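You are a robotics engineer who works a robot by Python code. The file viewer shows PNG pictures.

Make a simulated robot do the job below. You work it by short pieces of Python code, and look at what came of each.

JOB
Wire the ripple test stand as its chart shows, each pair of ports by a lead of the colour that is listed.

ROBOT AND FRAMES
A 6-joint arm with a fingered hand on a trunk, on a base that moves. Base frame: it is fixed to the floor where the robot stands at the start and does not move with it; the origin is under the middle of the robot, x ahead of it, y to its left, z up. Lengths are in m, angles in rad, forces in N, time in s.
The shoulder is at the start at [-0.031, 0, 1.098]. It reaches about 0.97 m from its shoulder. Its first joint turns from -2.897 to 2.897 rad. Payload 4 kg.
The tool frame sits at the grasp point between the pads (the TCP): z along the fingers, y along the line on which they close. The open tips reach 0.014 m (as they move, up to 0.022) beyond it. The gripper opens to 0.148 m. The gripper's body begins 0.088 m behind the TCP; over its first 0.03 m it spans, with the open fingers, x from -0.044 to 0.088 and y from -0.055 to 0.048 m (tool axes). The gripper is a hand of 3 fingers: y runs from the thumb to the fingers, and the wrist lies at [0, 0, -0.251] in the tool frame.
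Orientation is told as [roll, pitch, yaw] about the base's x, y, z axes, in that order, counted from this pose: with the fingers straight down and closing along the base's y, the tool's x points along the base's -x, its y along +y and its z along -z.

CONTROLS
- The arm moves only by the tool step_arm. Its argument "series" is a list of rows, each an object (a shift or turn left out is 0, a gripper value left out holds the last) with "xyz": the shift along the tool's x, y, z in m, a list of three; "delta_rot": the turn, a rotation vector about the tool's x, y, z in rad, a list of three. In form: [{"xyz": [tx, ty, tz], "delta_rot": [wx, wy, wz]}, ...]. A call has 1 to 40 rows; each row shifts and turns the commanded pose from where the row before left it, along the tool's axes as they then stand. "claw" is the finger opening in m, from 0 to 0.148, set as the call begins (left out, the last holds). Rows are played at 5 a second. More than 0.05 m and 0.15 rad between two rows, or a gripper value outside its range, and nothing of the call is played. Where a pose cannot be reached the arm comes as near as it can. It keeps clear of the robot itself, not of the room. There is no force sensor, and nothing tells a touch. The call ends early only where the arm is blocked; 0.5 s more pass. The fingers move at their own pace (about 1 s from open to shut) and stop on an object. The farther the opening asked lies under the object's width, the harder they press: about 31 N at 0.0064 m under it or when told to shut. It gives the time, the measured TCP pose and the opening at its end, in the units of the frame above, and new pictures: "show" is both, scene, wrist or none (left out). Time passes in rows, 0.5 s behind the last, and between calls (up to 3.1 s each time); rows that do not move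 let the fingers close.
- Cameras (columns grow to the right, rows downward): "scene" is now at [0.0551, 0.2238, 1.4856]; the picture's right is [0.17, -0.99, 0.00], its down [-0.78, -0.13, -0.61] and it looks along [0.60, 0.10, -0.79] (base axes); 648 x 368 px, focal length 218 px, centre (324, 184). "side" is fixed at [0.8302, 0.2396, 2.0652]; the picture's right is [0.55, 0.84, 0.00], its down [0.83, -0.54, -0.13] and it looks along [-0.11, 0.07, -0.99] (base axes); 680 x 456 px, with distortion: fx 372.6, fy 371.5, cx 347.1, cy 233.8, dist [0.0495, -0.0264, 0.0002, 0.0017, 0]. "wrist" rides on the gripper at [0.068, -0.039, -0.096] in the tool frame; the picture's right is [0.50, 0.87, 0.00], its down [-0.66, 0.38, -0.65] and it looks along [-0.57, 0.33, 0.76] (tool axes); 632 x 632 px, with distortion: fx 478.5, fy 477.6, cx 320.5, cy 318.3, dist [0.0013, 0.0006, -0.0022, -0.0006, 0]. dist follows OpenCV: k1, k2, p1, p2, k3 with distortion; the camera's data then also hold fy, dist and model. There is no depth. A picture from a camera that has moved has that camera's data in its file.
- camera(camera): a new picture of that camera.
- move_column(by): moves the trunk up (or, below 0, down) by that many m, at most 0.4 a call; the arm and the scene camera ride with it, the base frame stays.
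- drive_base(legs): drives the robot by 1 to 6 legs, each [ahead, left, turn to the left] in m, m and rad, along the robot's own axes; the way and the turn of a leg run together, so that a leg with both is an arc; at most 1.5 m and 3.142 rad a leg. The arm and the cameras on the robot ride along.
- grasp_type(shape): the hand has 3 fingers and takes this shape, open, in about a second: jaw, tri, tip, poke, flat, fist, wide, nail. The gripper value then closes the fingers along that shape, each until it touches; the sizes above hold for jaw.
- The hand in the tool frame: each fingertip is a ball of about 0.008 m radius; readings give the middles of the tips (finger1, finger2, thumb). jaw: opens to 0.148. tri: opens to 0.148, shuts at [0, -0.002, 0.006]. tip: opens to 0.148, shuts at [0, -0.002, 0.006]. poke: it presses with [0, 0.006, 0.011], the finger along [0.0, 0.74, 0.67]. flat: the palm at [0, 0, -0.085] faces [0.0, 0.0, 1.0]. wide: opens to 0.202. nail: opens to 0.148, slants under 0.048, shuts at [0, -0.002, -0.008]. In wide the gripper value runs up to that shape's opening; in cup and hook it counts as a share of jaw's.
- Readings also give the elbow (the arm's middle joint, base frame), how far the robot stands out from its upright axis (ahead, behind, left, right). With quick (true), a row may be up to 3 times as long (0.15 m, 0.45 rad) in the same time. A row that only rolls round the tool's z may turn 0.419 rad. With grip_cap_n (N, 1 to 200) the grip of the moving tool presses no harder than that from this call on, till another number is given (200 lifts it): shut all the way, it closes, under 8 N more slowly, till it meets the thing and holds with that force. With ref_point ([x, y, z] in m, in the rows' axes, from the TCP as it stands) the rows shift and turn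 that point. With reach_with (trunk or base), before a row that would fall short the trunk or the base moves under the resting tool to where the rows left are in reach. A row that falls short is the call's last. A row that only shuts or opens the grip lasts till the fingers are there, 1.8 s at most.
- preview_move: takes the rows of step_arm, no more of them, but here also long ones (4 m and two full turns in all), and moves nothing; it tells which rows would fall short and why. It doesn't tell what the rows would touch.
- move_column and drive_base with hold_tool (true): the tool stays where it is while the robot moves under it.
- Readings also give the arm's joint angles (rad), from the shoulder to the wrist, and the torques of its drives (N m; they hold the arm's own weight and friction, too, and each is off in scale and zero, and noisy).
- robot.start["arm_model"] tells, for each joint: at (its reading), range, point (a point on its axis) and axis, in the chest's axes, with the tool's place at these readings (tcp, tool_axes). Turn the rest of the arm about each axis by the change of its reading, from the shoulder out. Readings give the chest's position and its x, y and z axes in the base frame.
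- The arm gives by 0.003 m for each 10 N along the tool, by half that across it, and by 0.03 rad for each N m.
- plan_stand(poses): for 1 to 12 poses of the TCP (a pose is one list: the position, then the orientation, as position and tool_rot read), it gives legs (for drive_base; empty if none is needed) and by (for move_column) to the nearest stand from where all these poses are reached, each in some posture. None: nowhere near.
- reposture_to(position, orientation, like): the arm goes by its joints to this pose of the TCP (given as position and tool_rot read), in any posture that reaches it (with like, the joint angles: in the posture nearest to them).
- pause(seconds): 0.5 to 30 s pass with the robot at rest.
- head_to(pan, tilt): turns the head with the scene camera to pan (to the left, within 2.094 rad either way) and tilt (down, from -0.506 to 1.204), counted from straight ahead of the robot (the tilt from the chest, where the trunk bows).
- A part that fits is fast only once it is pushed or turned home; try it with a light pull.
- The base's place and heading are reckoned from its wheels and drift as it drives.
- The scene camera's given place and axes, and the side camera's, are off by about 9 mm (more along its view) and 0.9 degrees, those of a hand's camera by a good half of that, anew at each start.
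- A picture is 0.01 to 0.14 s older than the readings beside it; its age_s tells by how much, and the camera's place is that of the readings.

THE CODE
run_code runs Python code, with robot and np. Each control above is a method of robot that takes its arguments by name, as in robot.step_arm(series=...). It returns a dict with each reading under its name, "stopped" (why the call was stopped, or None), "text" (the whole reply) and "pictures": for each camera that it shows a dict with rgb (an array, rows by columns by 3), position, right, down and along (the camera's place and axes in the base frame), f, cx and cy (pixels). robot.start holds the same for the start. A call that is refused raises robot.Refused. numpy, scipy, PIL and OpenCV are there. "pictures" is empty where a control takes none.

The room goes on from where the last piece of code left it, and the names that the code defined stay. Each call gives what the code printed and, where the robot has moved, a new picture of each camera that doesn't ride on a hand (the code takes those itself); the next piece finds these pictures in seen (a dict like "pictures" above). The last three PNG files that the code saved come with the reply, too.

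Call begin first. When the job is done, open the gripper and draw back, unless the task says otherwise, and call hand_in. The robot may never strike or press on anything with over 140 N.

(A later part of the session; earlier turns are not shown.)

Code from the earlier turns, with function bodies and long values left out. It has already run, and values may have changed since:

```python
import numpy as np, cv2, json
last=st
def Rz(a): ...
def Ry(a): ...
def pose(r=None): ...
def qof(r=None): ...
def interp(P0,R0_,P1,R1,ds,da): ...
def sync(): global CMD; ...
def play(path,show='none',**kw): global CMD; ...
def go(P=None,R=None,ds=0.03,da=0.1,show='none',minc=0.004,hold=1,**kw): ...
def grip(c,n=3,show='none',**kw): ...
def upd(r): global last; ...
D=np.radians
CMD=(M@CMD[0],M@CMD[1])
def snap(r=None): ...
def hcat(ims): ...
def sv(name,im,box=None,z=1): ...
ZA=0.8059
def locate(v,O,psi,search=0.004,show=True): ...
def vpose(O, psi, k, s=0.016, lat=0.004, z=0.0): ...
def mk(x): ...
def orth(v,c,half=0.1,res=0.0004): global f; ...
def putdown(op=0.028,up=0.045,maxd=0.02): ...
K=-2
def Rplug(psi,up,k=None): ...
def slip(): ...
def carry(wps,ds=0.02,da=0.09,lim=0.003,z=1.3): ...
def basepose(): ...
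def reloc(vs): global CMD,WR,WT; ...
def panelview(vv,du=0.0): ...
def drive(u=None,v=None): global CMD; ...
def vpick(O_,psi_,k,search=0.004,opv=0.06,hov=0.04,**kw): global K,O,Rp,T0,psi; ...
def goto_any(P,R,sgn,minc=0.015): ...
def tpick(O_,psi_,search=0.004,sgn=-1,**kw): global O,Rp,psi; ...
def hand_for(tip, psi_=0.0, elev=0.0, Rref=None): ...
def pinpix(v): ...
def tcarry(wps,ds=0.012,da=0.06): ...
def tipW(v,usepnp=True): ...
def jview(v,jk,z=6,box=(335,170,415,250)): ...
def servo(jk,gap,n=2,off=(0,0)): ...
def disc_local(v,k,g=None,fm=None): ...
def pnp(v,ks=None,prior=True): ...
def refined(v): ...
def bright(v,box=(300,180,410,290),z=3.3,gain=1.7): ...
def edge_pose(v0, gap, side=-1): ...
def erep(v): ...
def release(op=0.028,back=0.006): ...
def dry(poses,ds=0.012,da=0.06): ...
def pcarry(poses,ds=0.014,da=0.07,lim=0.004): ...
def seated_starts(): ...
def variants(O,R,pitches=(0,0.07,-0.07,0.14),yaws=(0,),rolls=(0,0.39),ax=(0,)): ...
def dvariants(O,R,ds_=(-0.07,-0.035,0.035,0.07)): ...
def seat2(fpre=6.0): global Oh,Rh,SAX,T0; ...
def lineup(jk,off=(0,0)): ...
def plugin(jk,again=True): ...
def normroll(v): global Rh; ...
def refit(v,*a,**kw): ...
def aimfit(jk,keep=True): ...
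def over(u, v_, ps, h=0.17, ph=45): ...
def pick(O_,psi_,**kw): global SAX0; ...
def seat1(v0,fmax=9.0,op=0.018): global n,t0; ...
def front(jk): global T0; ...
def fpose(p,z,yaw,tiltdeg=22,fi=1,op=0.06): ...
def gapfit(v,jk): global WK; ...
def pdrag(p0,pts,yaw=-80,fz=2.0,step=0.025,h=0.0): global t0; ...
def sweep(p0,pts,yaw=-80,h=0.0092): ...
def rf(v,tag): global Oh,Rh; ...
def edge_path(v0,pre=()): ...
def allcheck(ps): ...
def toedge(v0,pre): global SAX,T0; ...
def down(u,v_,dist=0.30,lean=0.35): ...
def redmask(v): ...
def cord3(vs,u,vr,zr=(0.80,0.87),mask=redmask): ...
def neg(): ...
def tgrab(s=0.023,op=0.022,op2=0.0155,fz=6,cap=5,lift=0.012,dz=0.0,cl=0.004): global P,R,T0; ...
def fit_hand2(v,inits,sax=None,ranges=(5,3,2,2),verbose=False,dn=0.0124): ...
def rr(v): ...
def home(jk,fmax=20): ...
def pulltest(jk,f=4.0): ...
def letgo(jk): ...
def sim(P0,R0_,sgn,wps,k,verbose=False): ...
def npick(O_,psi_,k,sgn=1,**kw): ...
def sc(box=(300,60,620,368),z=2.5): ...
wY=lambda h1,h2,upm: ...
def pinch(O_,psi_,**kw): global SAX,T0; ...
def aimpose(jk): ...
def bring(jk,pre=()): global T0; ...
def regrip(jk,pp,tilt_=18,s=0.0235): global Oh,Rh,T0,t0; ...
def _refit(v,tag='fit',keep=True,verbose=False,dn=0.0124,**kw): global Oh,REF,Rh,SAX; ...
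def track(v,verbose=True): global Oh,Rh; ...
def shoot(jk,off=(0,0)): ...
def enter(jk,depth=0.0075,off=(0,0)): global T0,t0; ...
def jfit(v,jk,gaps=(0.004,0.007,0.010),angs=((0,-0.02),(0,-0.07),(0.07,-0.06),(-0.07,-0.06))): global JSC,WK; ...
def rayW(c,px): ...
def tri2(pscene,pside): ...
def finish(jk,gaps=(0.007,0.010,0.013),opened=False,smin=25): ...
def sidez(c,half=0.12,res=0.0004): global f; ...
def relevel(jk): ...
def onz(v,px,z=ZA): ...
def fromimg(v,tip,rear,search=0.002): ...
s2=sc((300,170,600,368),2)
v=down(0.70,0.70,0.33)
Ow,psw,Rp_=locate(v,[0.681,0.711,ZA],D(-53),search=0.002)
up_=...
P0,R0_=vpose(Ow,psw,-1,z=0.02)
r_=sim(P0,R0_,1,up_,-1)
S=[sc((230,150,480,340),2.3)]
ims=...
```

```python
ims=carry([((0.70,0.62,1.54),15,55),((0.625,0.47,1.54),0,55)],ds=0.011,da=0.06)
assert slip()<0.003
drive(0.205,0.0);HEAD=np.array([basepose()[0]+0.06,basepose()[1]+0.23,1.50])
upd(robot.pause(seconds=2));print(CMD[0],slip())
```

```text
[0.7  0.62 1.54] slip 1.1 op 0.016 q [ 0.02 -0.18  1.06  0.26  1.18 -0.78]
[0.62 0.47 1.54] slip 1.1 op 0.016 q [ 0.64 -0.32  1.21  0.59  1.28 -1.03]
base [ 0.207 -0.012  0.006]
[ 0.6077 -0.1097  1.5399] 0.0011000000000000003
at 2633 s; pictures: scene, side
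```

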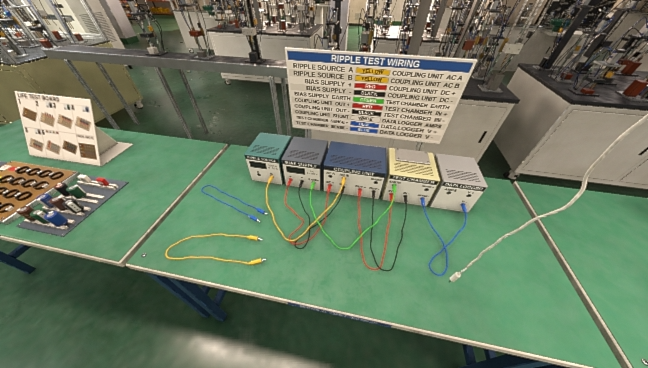

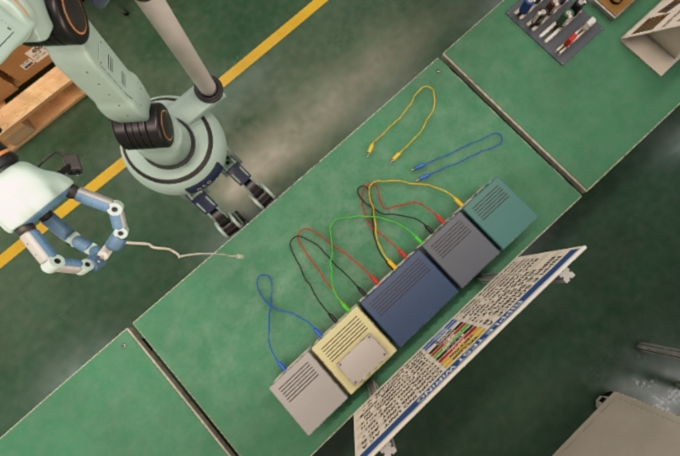

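```python
h_=tri2((454,277),(239,256));off=h_-CMD[0];print(h_,off)
uu=0.545-off[0];v0=-0.29-off[1]
dn_=[((uu,v0,1.51),-5,55),((uu,v0,1.465),-5,55),((uu,v0+0.085,1.39),0,55),((0.59,-0.08,1.27),5,52),((0.59,0.0,1.17),5,48),((0.61,-0.02,1.07),-30,38),((0.612,-0.10,0.96),-65,25),((0.61,-0.18,0.88),-80,10),((0.612,-0.215,0.825),-85,0)]
r_=sim(CMD[0],CMD[1],1,dn_,K);print(r_);assert r_['m']>0.08 and r_['head']>0.15
ims=carry(dn_[:3],ds=0.011);s1=sc((330,180,610,368),2.5)
ims+=carry(dn_[3:5],ds=0.014);s2=sc((330,180,610,368),2.5)
sv('b.png',hcat([s1,s2]))
```

```text
[ 0.5648 -0.0838  0.8968] [-0.0428  0.0259 -0.6431]
{'m': 0.15, 'sing': 0.24, 'head': 0.18, 'dq': 0.61, 'cl': 0.25}
[ 0.59 -0.32  1.51] slip 1.1 op 0.0155 q [ 1.18 -0.02  1.08  0.94  1.43 -1.4 ]
[ 0.59 -0.32  1.46] slip 1.1 op 0.0155 q [ 1.16 -0.1   1.3   0.94  1.32 -1.51]
[ 0.59 -0.23  1.39] slip 1.1 op 0.0155 q [ 1.04 -0.28  1.66  0.97  1.18 -1.65]
[ 0.59 -0.08  1.27] slip 1.1 op 0.0155 q [ 1.04 -0.28  1.66  0.97  1.18 -1.65]
Traceback (most recent call last):
  File "code256", line 6, in <module>
    ims+=carry(dn_[3:5],ds=0.014);s2=sc((330,180,610,368),2.5)
         ~~~~~^^^^^^^^^^^^^^^^^^^
  File "code58", line 10, in carry
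    v=snap(go(p,Rplug(D(ps),D(up)),ds=ds,da=da,show='wrist',minc=-0.005));ims.append(grid(v['rgb'],(170,230,470,430),z,50))
           ~~^^^^^^^^^^^^^^^^^^^^^^^^^^^^^^^^^^^^^^^^^^^^^^^^^^^^^^^^^^^
RuntimeError: unsafe {'ok': True, 'margin': 0.16, 'dq': 0.606, 'q': array([ 0.02, -0.51,  2.41,  0.3 ,  0.27, -0.88]), 'sing': 0.27, 'table': 0.3479, 'box': 0.3808, 'chart': 0.4996}
at 2644 s; pictures: scene, side
```

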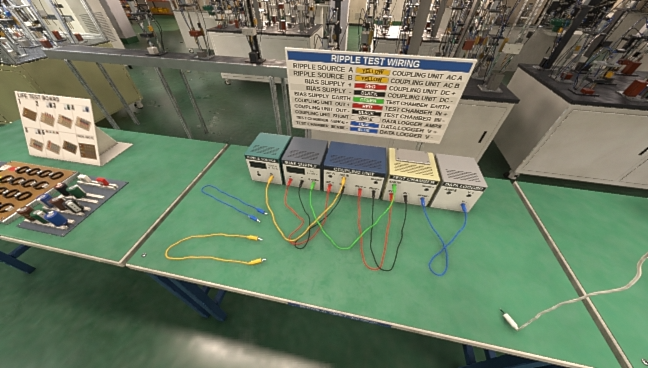

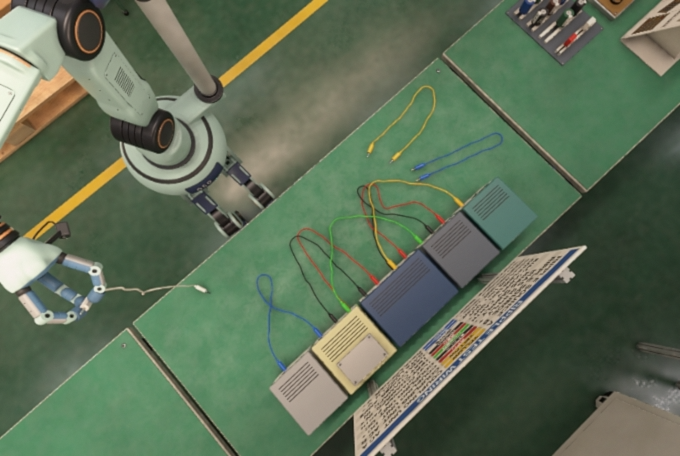

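```python
print(last['stopped']);print(last['text'][:1500]);print('CMD',CMD[0],'pose',pose()[0],qof().round(2))
v=snap();print(v['tool'][0],qof().round(2),slip())
import dis
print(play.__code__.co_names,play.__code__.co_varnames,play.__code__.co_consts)
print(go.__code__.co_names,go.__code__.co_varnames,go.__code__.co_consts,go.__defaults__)
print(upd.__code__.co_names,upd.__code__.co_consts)
```

```text
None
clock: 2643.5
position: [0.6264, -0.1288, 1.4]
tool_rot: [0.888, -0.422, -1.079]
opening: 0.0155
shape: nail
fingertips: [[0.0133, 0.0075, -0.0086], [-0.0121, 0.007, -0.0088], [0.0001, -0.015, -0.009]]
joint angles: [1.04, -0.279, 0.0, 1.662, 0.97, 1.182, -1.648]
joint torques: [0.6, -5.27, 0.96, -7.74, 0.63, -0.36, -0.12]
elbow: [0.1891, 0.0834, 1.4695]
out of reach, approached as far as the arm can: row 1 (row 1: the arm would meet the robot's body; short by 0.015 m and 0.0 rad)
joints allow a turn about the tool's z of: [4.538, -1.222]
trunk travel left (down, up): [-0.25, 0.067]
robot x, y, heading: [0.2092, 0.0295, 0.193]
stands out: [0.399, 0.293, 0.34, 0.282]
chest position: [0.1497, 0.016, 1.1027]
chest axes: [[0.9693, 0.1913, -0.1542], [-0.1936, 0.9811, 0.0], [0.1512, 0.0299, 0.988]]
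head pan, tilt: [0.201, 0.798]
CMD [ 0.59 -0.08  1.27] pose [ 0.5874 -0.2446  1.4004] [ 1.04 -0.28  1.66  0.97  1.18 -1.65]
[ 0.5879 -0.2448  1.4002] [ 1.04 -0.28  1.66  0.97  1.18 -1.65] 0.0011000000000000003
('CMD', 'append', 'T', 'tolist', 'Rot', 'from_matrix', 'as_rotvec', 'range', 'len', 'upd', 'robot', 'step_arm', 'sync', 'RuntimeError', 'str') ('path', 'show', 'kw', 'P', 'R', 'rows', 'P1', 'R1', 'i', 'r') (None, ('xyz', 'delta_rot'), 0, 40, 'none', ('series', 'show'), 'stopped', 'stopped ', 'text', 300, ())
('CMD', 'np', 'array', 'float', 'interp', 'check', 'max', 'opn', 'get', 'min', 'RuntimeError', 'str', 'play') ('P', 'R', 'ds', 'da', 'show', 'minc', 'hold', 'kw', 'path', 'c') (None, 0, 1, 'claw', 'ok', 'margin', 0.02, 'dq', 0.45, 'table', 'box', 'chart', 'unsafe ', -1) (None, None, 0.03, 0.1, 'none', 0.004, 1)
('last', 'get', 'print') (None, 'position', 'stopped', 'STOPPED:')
at 2647 s; pictures: none, as the robot has not moved
```

```python
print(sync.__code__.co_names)
_play0=play
def play(path,show='none',**kw):
    r=_play0(path,show=show,**kw)
    if 'out of reach' in last['text']:
        t_=[l for l in last['text'].split('\n') if 'out of reach' in l];sync();raise RuntimeError('SHORT '+str(t_))
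    return r
sync();print(CMD[0])
dn_=[((0.605,-0.225,1.385),-18,55),((0.615,-0.09,1.27),-15,52),((0.61,0.0,1.17),-10,48),((0.615,-0.02,1.07),-35,38),((0.615,-0.10,0.96),-65,25),((0.612,-0.18,0.88),-80,10),((0.612,-0.215,0.825),-85,0)]
r_=sim(CMD[0],CMD[1],1,dn_,K,verbose=True);print(r_)
```

```text
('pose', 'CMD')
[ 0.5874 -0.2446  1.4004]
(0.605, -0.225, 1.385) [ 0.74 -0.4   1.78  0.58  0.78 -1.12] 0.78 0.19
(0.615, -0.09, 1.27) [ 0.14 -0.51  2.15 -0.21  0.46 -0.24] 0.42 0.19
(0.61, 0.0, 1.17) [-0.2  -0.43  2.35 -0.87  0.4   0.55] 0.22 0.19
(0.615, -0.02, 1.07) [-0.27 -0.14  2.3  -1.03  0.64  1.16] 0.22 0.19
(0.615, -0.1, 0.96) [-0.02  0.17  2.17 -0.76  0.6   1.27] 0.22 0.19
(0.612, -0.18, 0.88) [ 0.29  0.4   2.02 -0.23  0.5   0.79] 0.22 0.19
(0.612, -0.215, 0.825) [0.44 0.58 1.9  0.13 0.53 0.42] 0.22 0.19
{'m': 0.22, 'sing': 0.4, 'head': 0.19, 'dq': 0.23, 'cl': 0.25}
at 2647 s; pictures: none, as the robot has not moved
```

```python
ims=carry(dn_[:3],ds=0.013);s1=sc((330,180,610,368),2.5)
ims+=carry(dn_[3:5],ds=0.014);s2=sc((330,180,610,368),2.5)
sv('b.png',hcat([s1,s2]))
```

```text
Traceback (most recent call last):
  File "code259", line 1, in <module>
    ims=carry(dn_[:3],ds=0.013);s1=sc((330,180,610,368),2.5)
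  File "code58", line 10, in carry
    v=snap(go(p,Rplug(D(ps),D(up)),ds=ds,da=da,show='wrist',minc=-0.005));ims.append(grid(v['rgb'],(170,230,470,430),z,50))
           ~~^^^^^^^^^^^^^^^^^^^^^^^^^^^^^^^^^^^^^^^^^^^^^^^^^^^^^^^^^^^
  File "code258", line 6, in play
    t_=[l for l in last['text'].split('\n') if 'out of reach' in l];sync();raise RuntimeError('SHORT '+str(t_))
                                                                           ^^^^^^^^^^^^^^^^^^^^^^^^^^^^^^^^^^^^
RuntimeError: SHORT ["out of reach, approached as far as the arm can: row 1 (row 1: the arm would meet the robot's body; short by 0.008 m and 0.07 rad)"]
at 2650 s; pictures: scene, side
```

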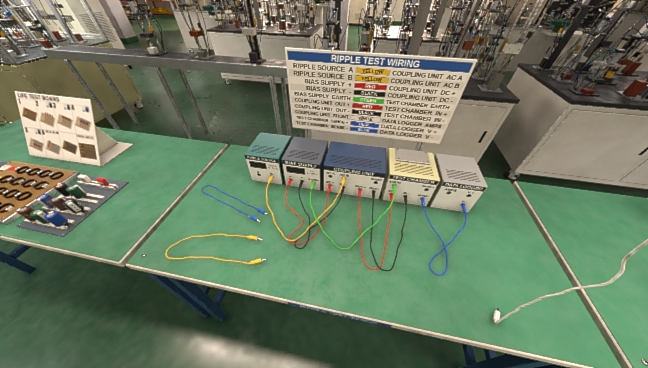

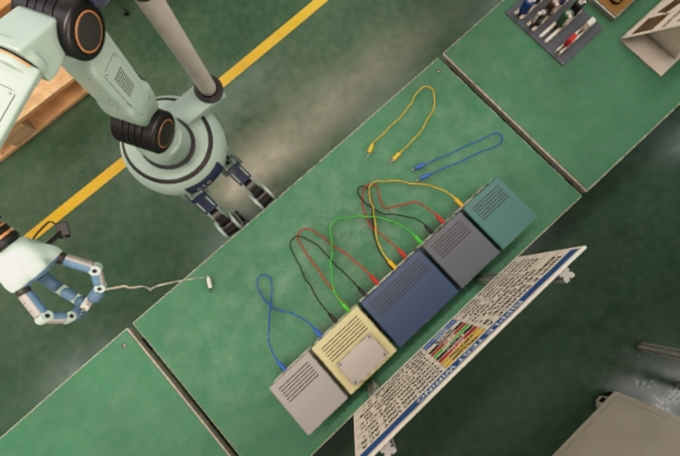

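```python
from scipy.spatial.transform import Rotation as Rot
def pv(wps,k=None):
    P,R=CMD;rows=[]
    for p,ps,up in wps:
        nx=(np.array(p,float),Rplug(D(ps),D(up),k))
        for P1,R1 in interp(P,R,*nx,0.05,0.15):
            rows.append(dict(xyz=(R.T@(P1-P)).tolist(),delta_rot=Rot.from_matrix(R.T@R1).as_rotvec().tolist()));P,R=P1,R1
    r=robot.preview_move(series=rows[:40]);print(len(rows),r['text'][:500])
dn_=[((0.645,-0.245,1.40),-5,55),((0.655,-0.20,1.37),-20,55),((0.64,-0.09,1.27),-18,52),((0.62,0.0,1.17),-12,48),((0.615,-0.02,1.07),-35,38),((0.615,-0.10,0.96),-65,25),((0.612,-0.18,0.88),-80,10),((0.612,-0.215,0.825),-85,0)]
print(sim(CMD[0],CMD[1],1,dn_,K,verbose=True));pv(dn_)
```

```text
(0.645, -0.245, 1.4) [ 0.84 -0.21  1.58  0.83  0.99 -1.44] 0.82 0.2
(0.655, -0.2, 1.37) [ 0.5  -0.34  1.76  0.26  0.63 -0.75] 0.81 0.2
(0.64, -0.09, 1.27) [ 0.08 -0.44  2.09 -0.41  0.48  0.01] 0.47 0.2
(0.62, 0.0, 1.17) [-0.22 -0.4   2.32 -0.93  0.43  0.63] 0.25 0.2
(0.615, -0.02, 1.07) [-0.27 -0.14  2.3  -1.03  0.64  1.16] 0.24 0.2
(0.615, -0.1, 0.96) [-0.02  0.17  2.17 -0.76  0.6   1.27] 0.24 0.2
(0.612, -0.18, 0.88) [ 0.29  0.4   2.02 -0.23  0.5   0.79] 0.24 0.2
(0.612, -0.215, 0.825) [0.44 0.58 1.9  0.13 0.53 0.42] 0.24 0.2
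{'m': 0.24, 'sing': 0.43, 'head': 0.2, 'dq': 0.31, 'cl': 0.25}
22 every row is in reach
fingertips at the last pose, as now bent (base frame): [[0.662, -0.089, 0.834], [0.643, -0.107, 0.834], [0.636, -0.084, 0.834]]
at 2650 s; pictures: scene, side
```

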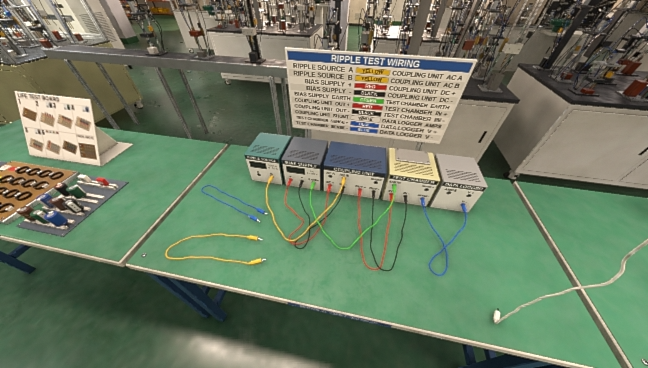

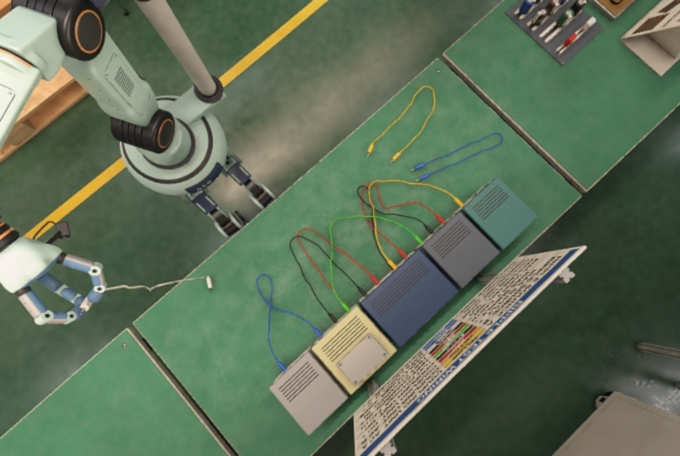

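```python
ims=carry(dn_[:4],ds=0.013);s1=sc((330,180,610,368),2.5)
ims+=carry(dn_[4:6],ds=0.014);s2=sc((330,180,610,368),2.5)
sv('b.png',hcat([s1,s2]))
```

```text
[ 0.64 -0.24  1.4 ] slip 1.1 op 0.0155 q [ 0.84 -0.22  1.59  0.84  0.98 -1.45]
[ 0.66 -0.2   1.37] slip 1.1 op 0.0155 q [ 0.5  -0.34  1.76  0.27  0.63 -0.76]
[ 0.64 -0.09  1.27] slip 1.1 op 0.0155 q [ 0.08 -0.44  2.1  -0.42  0.46  0.02]
[0.62 0.   1.17] slip 1.1 op 0.0156 q [-0.22 -0.39  2.31 -0.93  0.44  0.63]
[ 0.62 -0.02  1.07] slip 1.1 op 0.0156 q [-0.27 -0.14  2.3  -1.03  0.64  1.16]
[ 0.62 -0.1   0.96] slip 1.6 op 0.0152 q [-0.02  0.18  2.16 -0.76  0.6   1.26]
at 2664 s; pictures: scene, side, b.png
```

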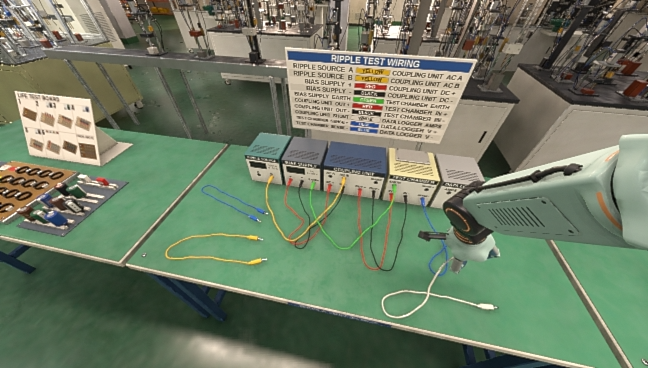

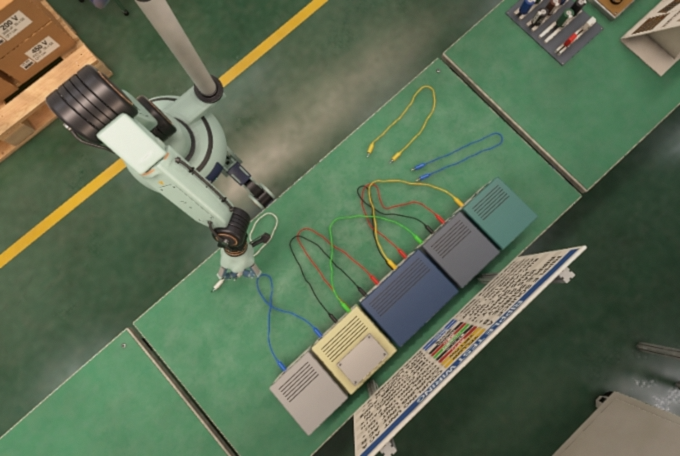

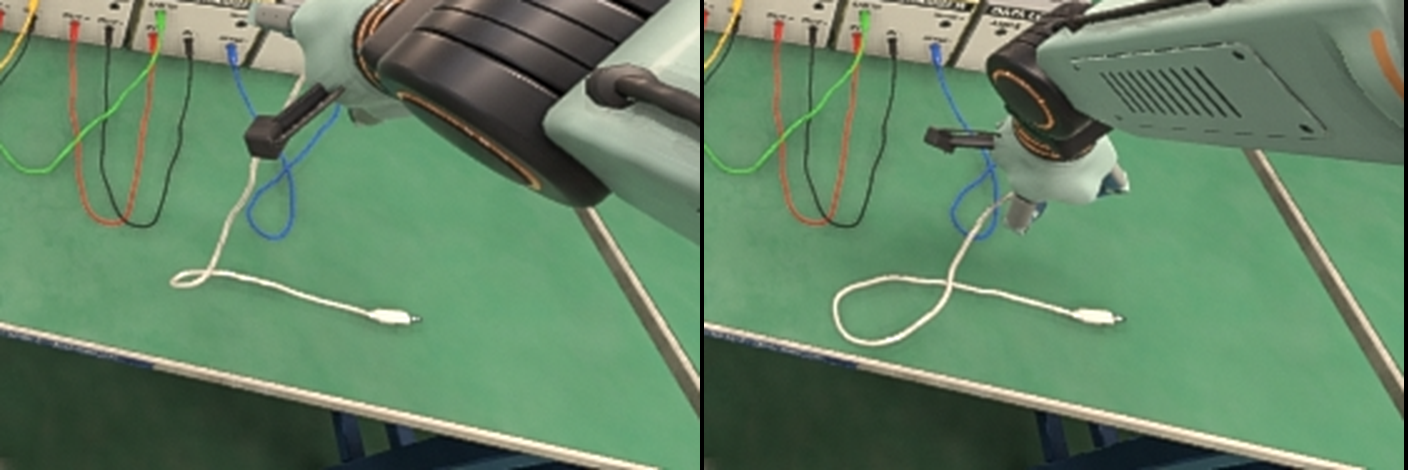

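```python
ws=[((0.555,-0.12,0.92),-80,18),((0.528,-0.155,0.865),-88,6),((0.524,-0.175,0.825),-90,0)]
print(sim(CMD[0],CMD[1],1,ws,K));pv(ws)
ims=carry(ws,ds=0.011)
v=putdown()
go(CMD[0]+[0.04,0,0.12]);grip(0.14,n=2,grip_cap_n=200)
vs=[panelview(0.10),panelview(-0.10)];reloc(vs)
v=down(0.58,-0.12,0.30)
sv('a.png',hcat([v['rgb'],orth(v,(0.58,-0.12),0.14,0.0004)]))
```

```text
{'m': 0.28, 'sing': 0.33, 'head': 0.25, 'dq': 0.21, 'cl': 0.282}
5 every row is in reach
fingertips at the last pose, as now bent (base frame): [[0.567, -0.068, 0.833], [0.547, -0.084, 0.834], [0.542, -0.06, 0.834]]
[ 0.56 -0.12  0.92] slip 1.7 op 0.0153 q [ 0.09  0.18  2.27 -0.61  0.52  1.32]
[ 0.53 -0.16  0.86] slip 1.7 op 0.0153 q [ 0.33  0.31  2.28 -0.14  0.36  0.82]
[ 0.52 -0.18  0.82] slip 1.7 op 0.0153 q [0.44 0.44 2.23 0.2  0.34 0.43]
reloc [['SH', 'S+'], ['S+', 'AMPS', 'V+']] [ 0.9 -2.6 -0.3 -6.8] rms 0.41 base [ 0.208 -0.009 -0.   ]
at 2690 s; pictures: scene, side, a.png
```

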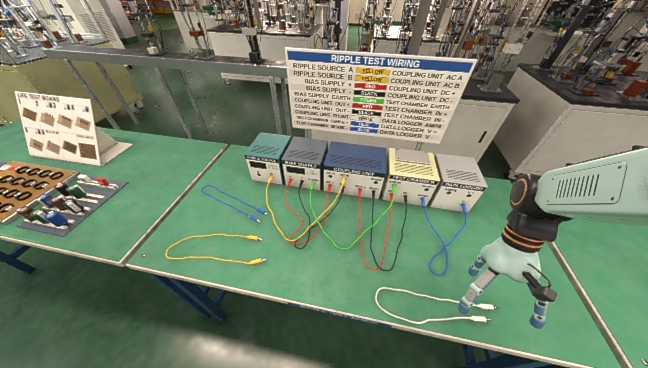

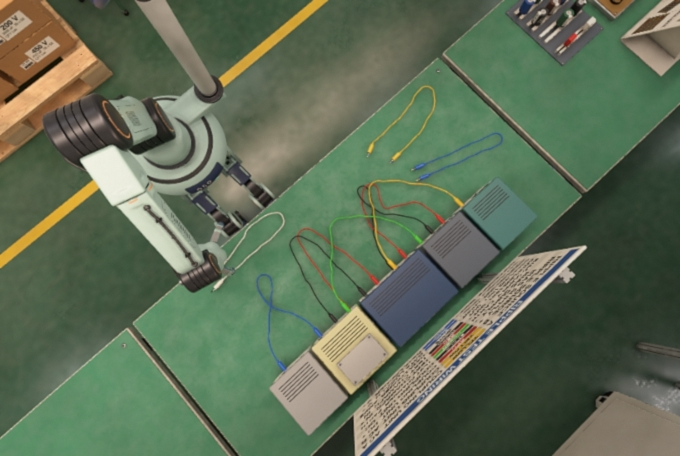

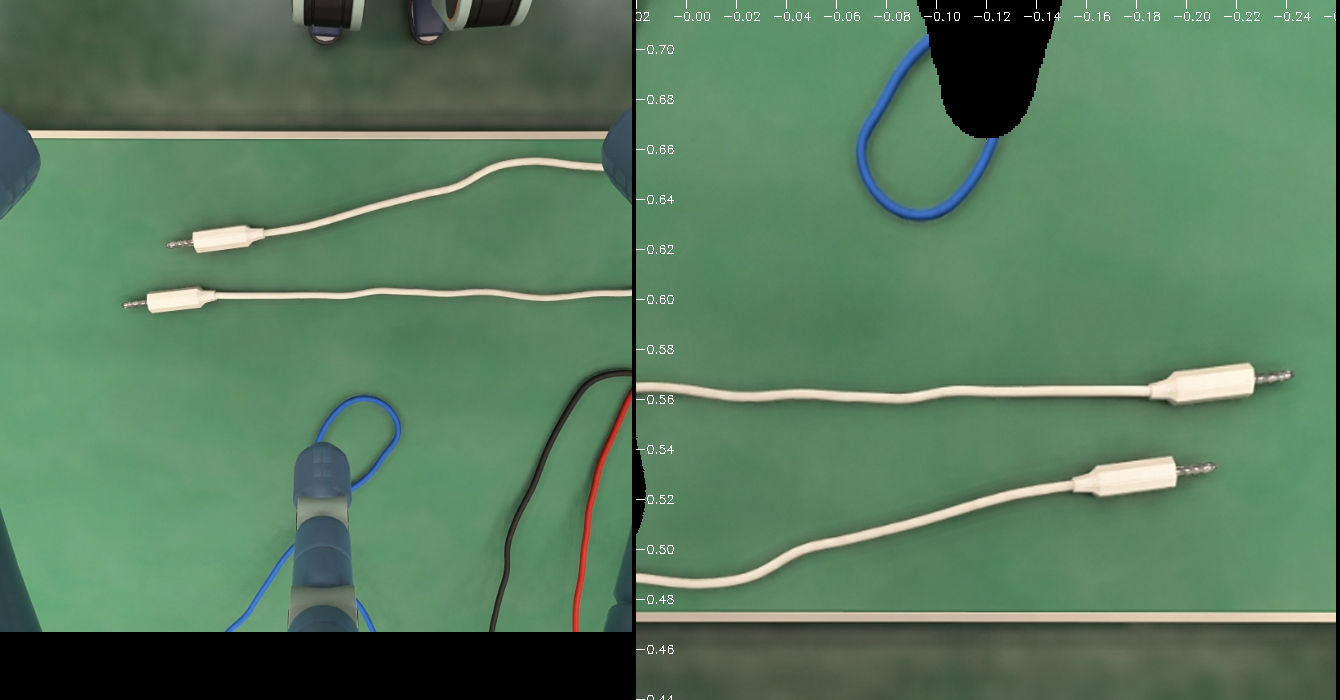

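```python
Ow,psw,Rp_=locate(v,[0.568,-0.227,ZA],D(-83),search=0.002)
Ow2,psw2,Rp_=locate(v,[0.531,-0.196,ZA],D(-82),search=0.002)
v,ims=pinch(Ow,psw,search=0.002)
sv('a.png',hcat(ims))
pre=[([0.58,-0.22,0.86],-80),([0.64,-0.06,0.915],-50),([0.70,0.10,0.92],-12),([0.75,0.127,0.905],0)]
v,i=bring('SH',pre)
i2=relevel('SH')
sv('a.png',hcat(ims+[i2]));sv('b.png',snap())
```

```text
plug [ 0.5684 -0.225   0.8059] psi -83.5 roll 5.0 n 54 cost 11
plug [ 0.5316 -0.1944  0.8058] psi -82.6 roll 5.0 n 57 cost 8
plug [ 0.5675 -0.2257  0.8063] psi -83.1 roll -1.0 n 56 cost 8
down op 0.0152 err [ 0.9 -0.6  0.1] tq [0.35, -12.22, 0.81, 0.61, 0.47, 1.64, -0.23] [[-9.5, 0.8, 21.3], [-22.6, -12.8, 2.4], [-23.3, 13.9, 2.6]]
shut op 0.012 err [ 1.5 -0.4 -2.5] tq [0.93, -12.86, 0.39, 1.02, 0.64, 1.45, -0.18] [[-17.2, 2.2, 13.4], [-20.3, -11.5, 2.2], [-23.1, 11.1, 3.0]]
r [ 6.8 13.7 10.9]
held op 0.0117 tip [10.3  7.3 39.6] x [-4.4 -0.5  0.1 -6.7  1.  -1.9] world psi,elev [-84.9  -1. ] n 27 c 10.9 tips [[-13.9, -1.8, 16.4], [-20.2, -12.8, 1.4], [-21.1, 11.9, 3.7]]
SAX0 -18.4
r [ 8.4 14.2 14.2]
{'ok': True, 'margin': 0.121, 'dq': 0.073, 'q': array([-0.32,  0.57,  2.12,  0.41, -0.7 ,  0.85]), 'sing': 0.7, 'table': 0.0197, 'box': 0.1241, 'chart': 0.3141}
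[ 0.573 -0.181  0.872] r [ 8.4 14.2 14.2] 0.0116
[ 0.614 -0.029  0.927] r [ 8.4 14.2 14.2] 0.0117
[0.661 0.108 0.932] r [ 8.4 12.8 13.2] 0.0121
[0.71  0.127 0.917] r [ 8.4 12.8 13.2] 0.0121
[0.777 0.127 0.899] r [ 8.4 12.8 13.2] 0.0121
fit score 25.2 alt [] tip [13.7  7.7 38. ] tilt 39.1 world [3. 5.] tips [[-13.0, -0.9, 15.7], [-19.4, -11.4, 2.5], [-21.9, 11.6, 4.6]]
fit score 22.8 alt [] tip [14.3  7.8 37.4] tilt 40.2 world [0.1 1. ] tips [[-12.6, -1.1, 15.5], [-19.3, -11.5, 2.3], [-21.8, 11.5, 4.6]]
at 2732 s; pictures: scene, side, a.png, b.png
```

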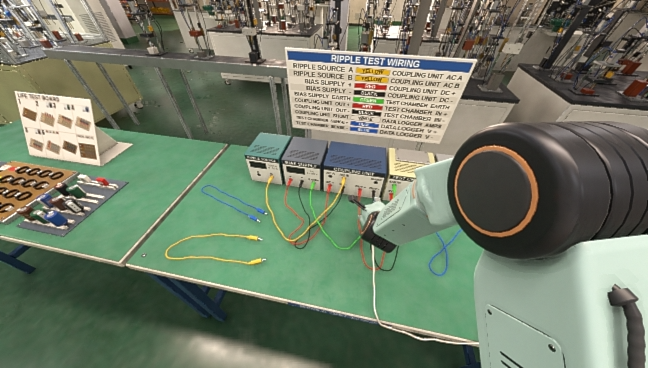

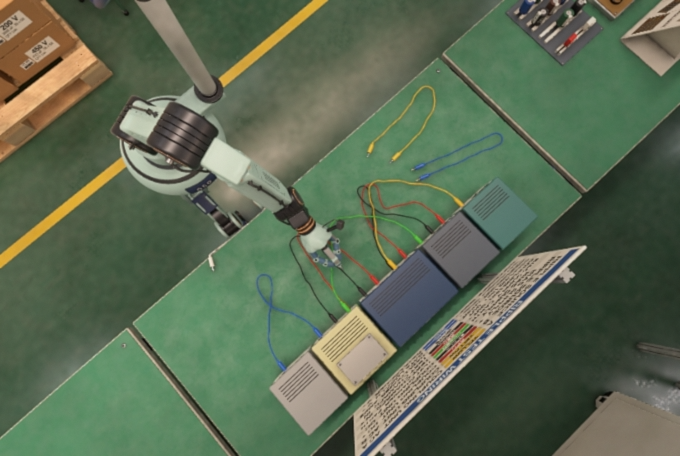

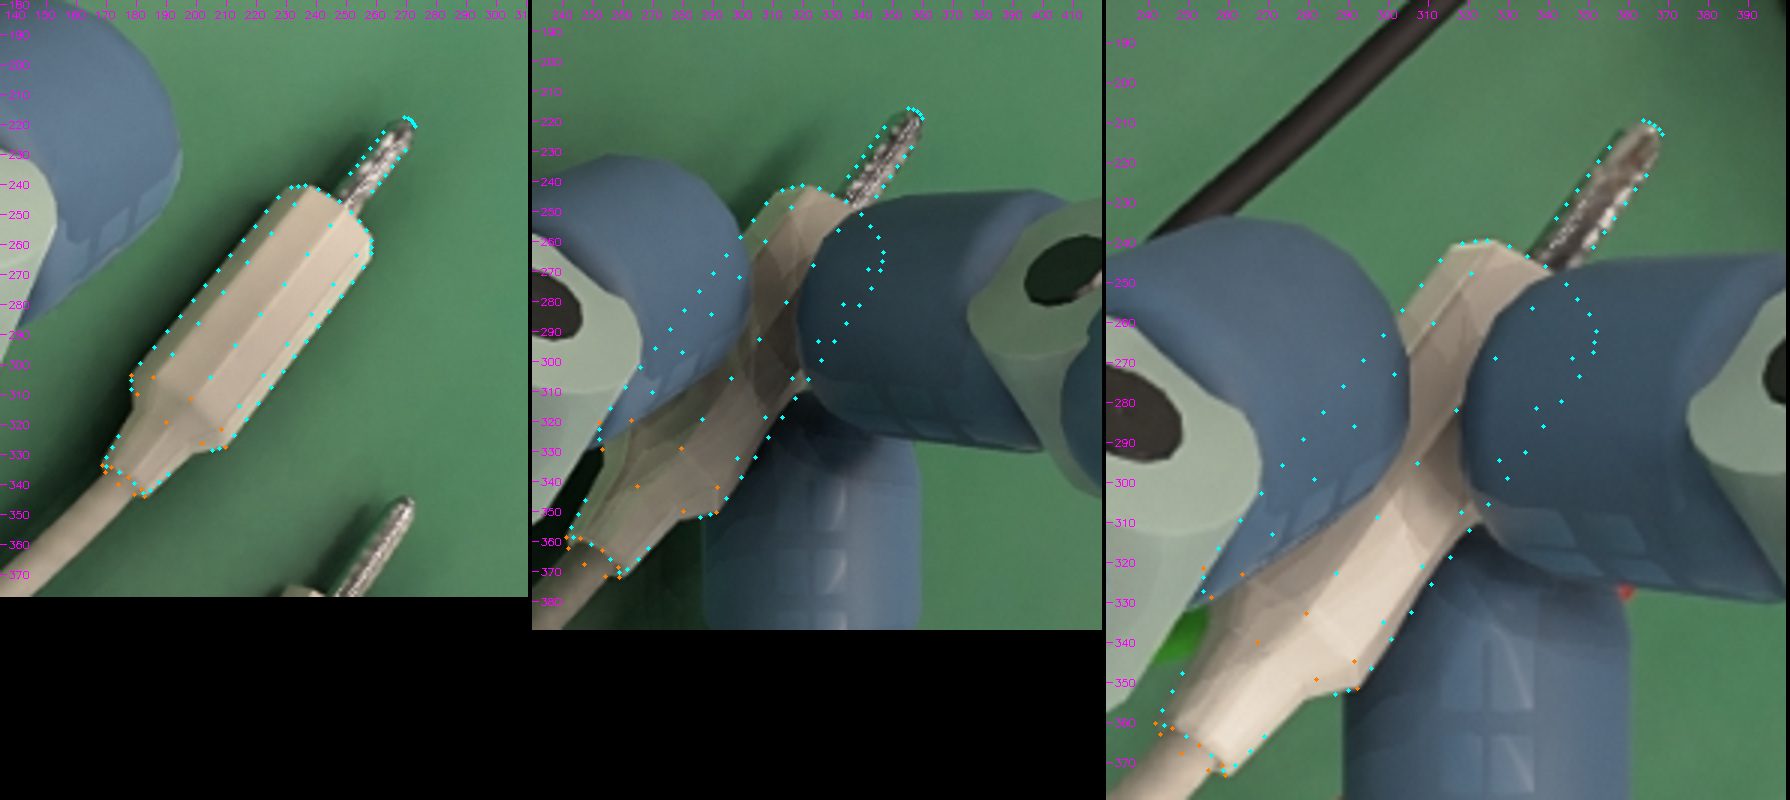

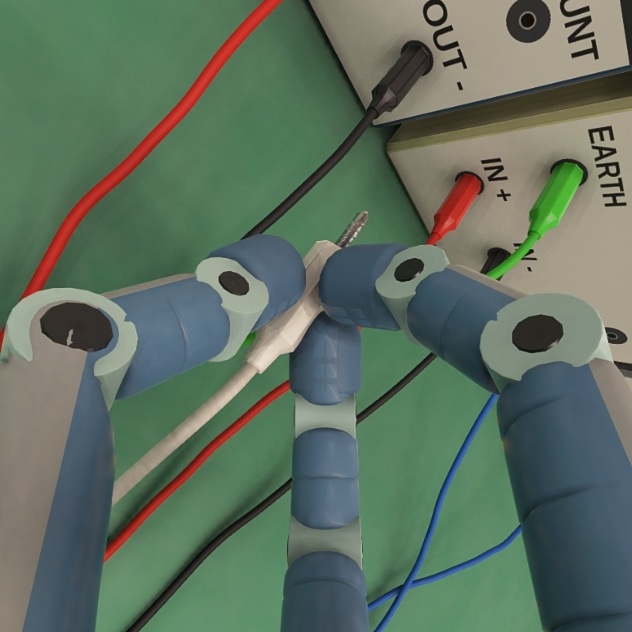

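```python
sv('a.png',hcat([sidez((0.55,-0.05),0.18,0.0005),sc((340,230,500,368),4.5)]))
```

```text
at 2732 s; pictures: a.png
```

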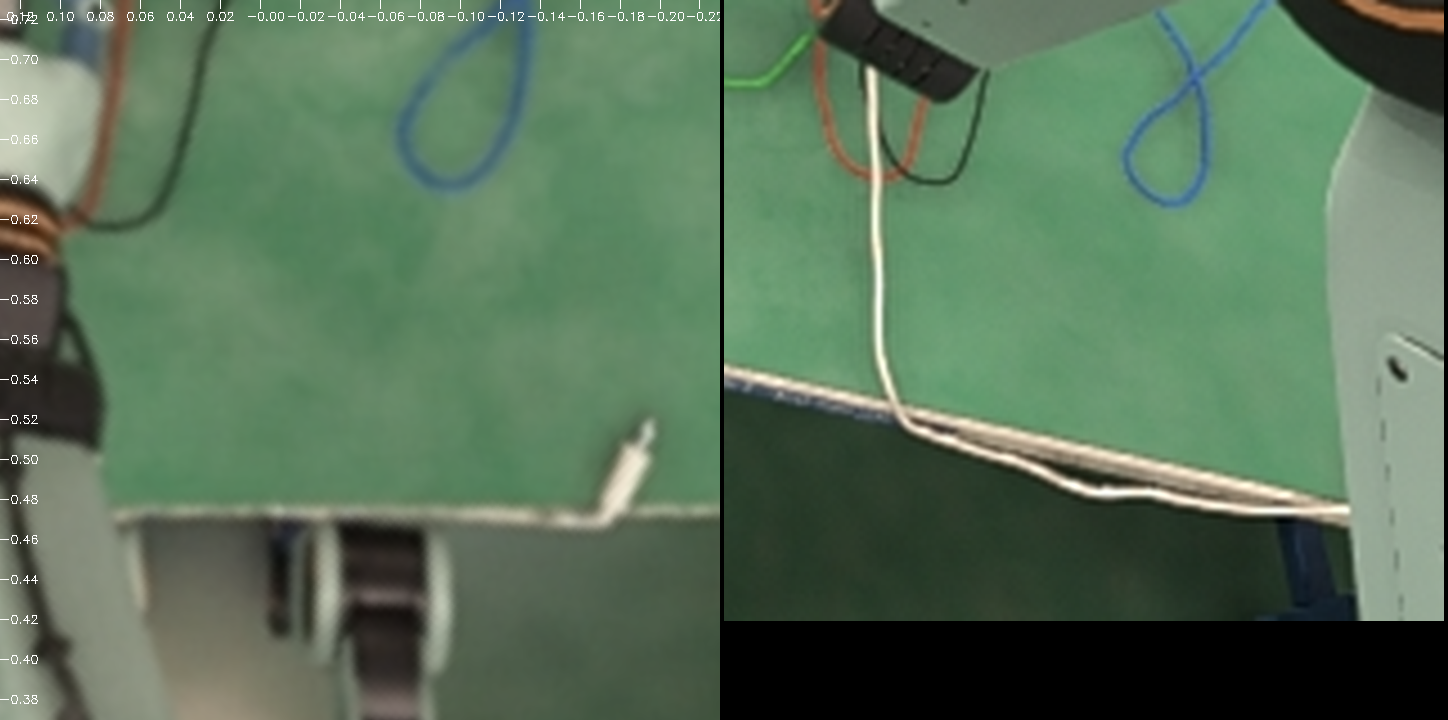

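```python
def byboot(b,ps,el):
    a=Rz(D(ps))@Ry(-D(el))@[1.,0,0];return hand_for(np.array(b)+0.058*a,D(ps),D(el))
def pv2(ps):
    P,R=CMD;rows=[]
    for nx in ps:
        for P1,R1 in interp(P,R,*nx,0.05,0.15):
            rows.append(dict(xyz=(R.T@(P1-P)).tolist(),delta_rot=Rot.from_matrix(R.T@R1).as_rotvec().tolist()));P,R=P1,R1
    r=robot.preview_move(series=rows[:40]);print(len(rows),r['text'][:400])
for hd,el in ((0,10),(-20,10),(-40,10),(-40,25),(-60,20),(20,10)):
    W_=[((0.72,0.11,0.98),hd*0.3,el*0.4),((0.645,0.08,1.06),hd*0.7,el*0.8),((0.62,0.03,1.14),hd,el),((0.62,0.0,1.22),hd,el),((0.635,0.0,1.285),hd,el),((0.68,0.06,1.285),hd,el),((0.73,0.12,1.27),hd*0.7,el)]
    ps=[byboot(*w) for w in W_];print(hd,el,allcheck(ps));pv2(ps)
```

```text
0 10 {'ok': True, 'margin': 0.031, 'dq': 0.269, 'q': array([-0.42, -0.15,  1.86,  2.1 , -0.49, -0.93]), 'sing': 0.14, 'table': 0.0919, 'box': 0.1273, 'chart': 0.3173}
16 every row is in reach
fingertips at the last pose, as now bent (base frame): [[0.72, 0.263, 1.288], [0.717, 0.25, 1.276], [0.712, 0.274, 1.275]]
-20 10 {'ok': True, 'margin': 0.163, 'dq': 0.055, 'q': array([-0.54, -0.07,  1.78,  1.96, -0.79, -0.65]), 'sing': 0.57, 'table': 0.0919, 'box': 0.1273, 'chart': 0.3173}
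16 every row is in reach
fingertips at the last pose, as now bent (base frame): [[0.721, 0.258, 1.289], [0.715, 0.246, 1.276], [0.715, 0.27, 1.275]]
-40 10 {'ok': True, 'margin': 0.283, 'dq': 0.058, 'q': array([-0.61,  0.04,  1.66,  1.95, -1.08, -0.51]), 'sing': 0.58, 'table': 0.0919, 'box': 0.1273, 'chart': 0.3173}
17 every row is in reach
fingertips at the last pose, as now bent (base frame): [[0.719, 0.251, 1.288], [0.711, 0.241, 1.276], [0.717, 0.265, 1.275]]
-40 25 {'ok': True, 'margin': 0.21, 'dq': 0.043, 'q': array([-0.67,  0.04,  1.83,  1.58, -1.14, -0.17]), 'sing': 0.59, 'table': 0.0921, 'box': 0.1276, 'chart': 0.3176}
16 every row is in reach
fingertips at the last pose, as now bent (base frame): [[0.714, 0.253, 1.294], [0.709, 0.242, 1.28], [0.715, 0.265, 1.279]]
-60 20 {'ok': True, 'margin': 0.378, 'dq': 0.07, 'q': array([-0.69,  0.17,  1.6 ,  1.78, -1.37, -0.25]), 'sing': 0.59, 'table': 0.092, 'box': 0.1276, 'chart': 0.3176}
18 every row is in reach
fingertips at the last pose, as now bent (base frame): [[0.714, 0.248, 1.293], [0.705, 0.239, 1.279], [0.717, 0.26, 1.278]]
20 10 {'ok': True, 'margin': -1.47, 'dq': 0.19, 'q': array([-0.28, -0.18,  1.89, -3.44, -0.24,  4.47]), 'sing': 0.24, 'table': 0.0919, 'box': 0.1273, 'chart': 0.3173}
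16 would fall short: row 13, 14, 15, 16 (row 13: joint 6 at its end (1 is at the shoulder); short by 0.027 m and 0.017 rad; another posture of the arm reaches the last pose; with reach_with the robot looks for a place from which the rows are in reach)
fingertips at the last pose, as now bent (base frame): [[0.718, 0.268, 1.289], [0.719, 0.255, 1.276], [0.707, 0.277, 1.275]]
at 2732 s; pictures: scene, side
```

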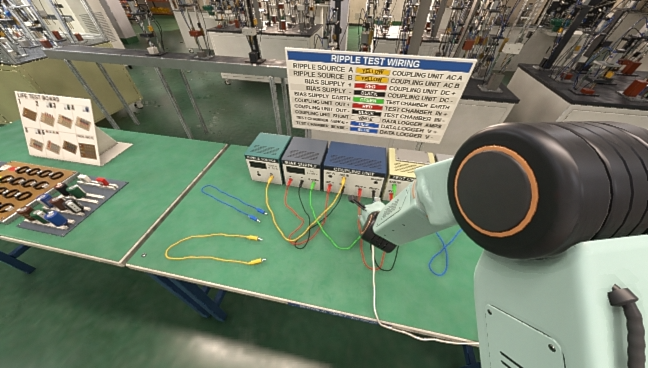

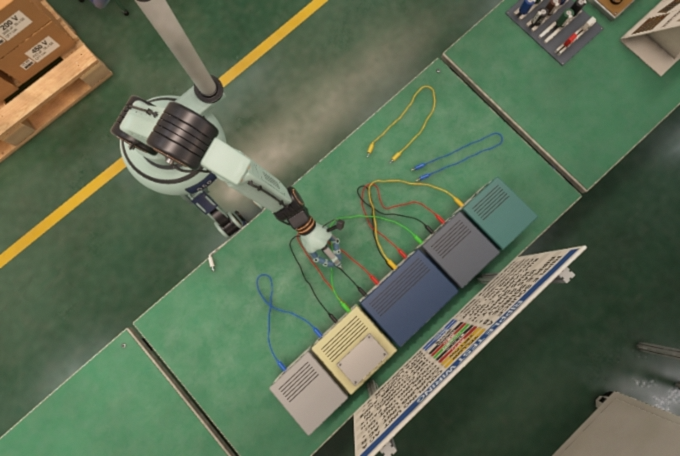

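```python
hd,el=-25,25
W_=[((0.72,0.11,0.98),hd*0.3,el*0.4),((0.65,0.08,1.06),hd*0.7,el*0.8),((0.63,0.03,1.14),hd,el),((0.63,0.0,1.215),hd,el),((0.64,0.0,1.28),hd,el),((0.68,0.06,1.285),hd,el),((0.73,0.12,1.27),hd*0.7,el)]
ps=[byboot(*w) for w in W_];c=allcheck(ps);print(c);assert c['margin']>0.08
S=[]
for p_ in ps[:3]:
    v=snap(go(*p_,ds=0.008,da=0.04,show='wrist'));print(rr(v),last['opening']);S.append(sidez((0.55,-0.05),0.18,0.0007))
    assert rr(v)[1:].mean()>11
sv('a.png',hcat(S));sv('b.png',v)
```

```text
{'ok': True, 'margin': 0.102, 'dq': 0.045, 'q': array([-0.61, -0.05,  1.94,  1.48, -0.93, -0.16]), 'sing': 0.59, 'table': 0.0921, 'box': 0.1276, 'chart': 0.3176}
[ 8.4 12.8 13.2] 0.0121
[ 8.4 12.8 13.2] 0.0121
[ 8.4 12.8 13.2] 0.0121
at 2741 s; pictures: scene, side, a.png, b.png
```

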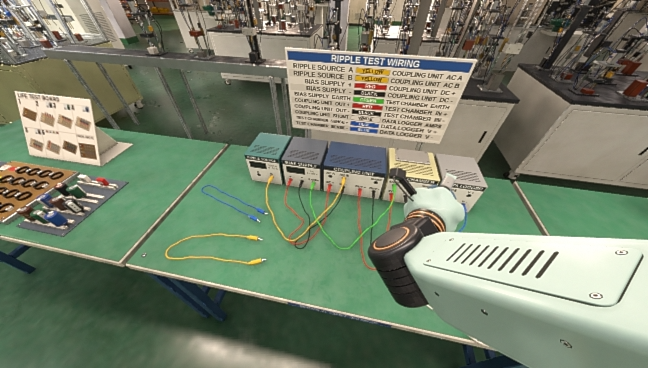

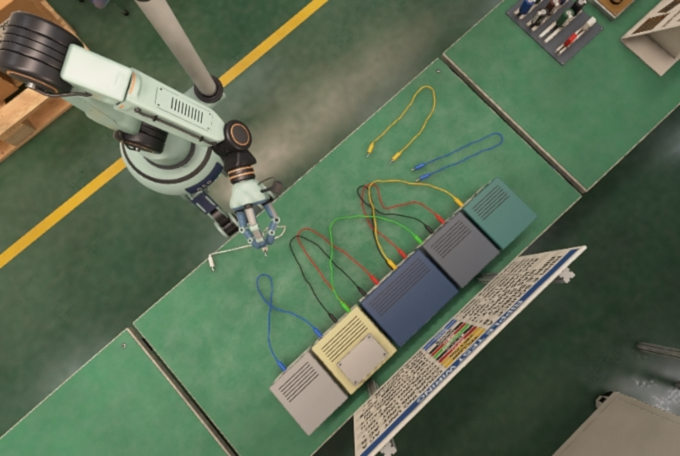

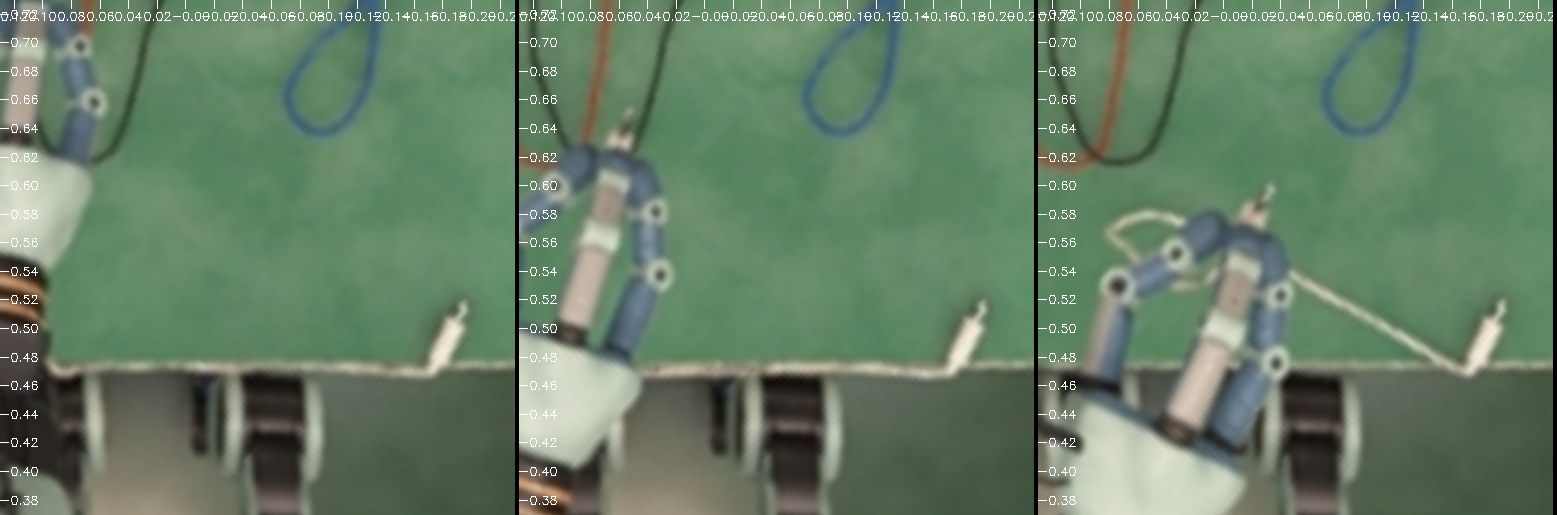

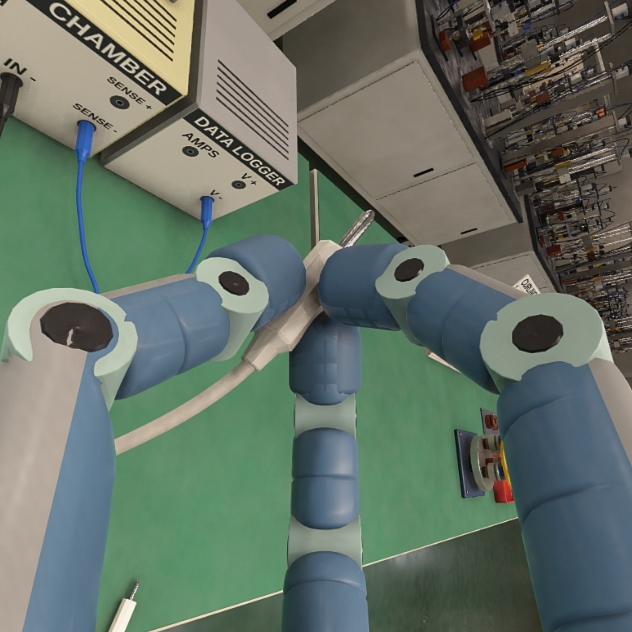

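```python
W_=[((0.70,0.08,1.15),-15,25),((0.77,0.15,1.13),-5,22),((0.80,0.21,1.11),0,20),((0.81,0.27,1.09),0,18)]
ps=[byboot(*w) for w in W_];c=allcheck(ps);print(c);assert c['margin']>0.08 and c['box']>0.02;pv2(ps)
S=[]
for p_ in ps:
    v=snap(go(*p_,ds=0.007,da=0.04,show='wrist'));print(rr(v),last['opening']);S.append(sidez((0.57,-0.05),0.16,0.0007))
    assert rr(v)[1:].mean()>11
sv('a.png',hcat(S));sv('b.png',v)
```

```text
{'ok': True, 'margin': 0.124, 'dq': 0.029, 'q': array([-0.63,  0.4 ,  1.77,  1.17, -0.69,  0.16]), 'sing': 0.66, 'table': 0.2902, 'box': 0.1661, 'chart': 0.2686}
9 every row is in reach
fingertips at the last pose, as now bent (base frame): [[0.767, 0.424, 1.111], [0.766, 0.411, 1.098], [0.761, 0.435, 1.097]]
[ 8.4 12.8 13.2] 0.0121
[ 8.4 12.8 13.2] 0.0121
[ 8.4 12.8 13.2] 0.0122
[ 8.4 12.8 13.2] 0.0122
at 2756 s; pictures: scene, side, a.png, b.png
```

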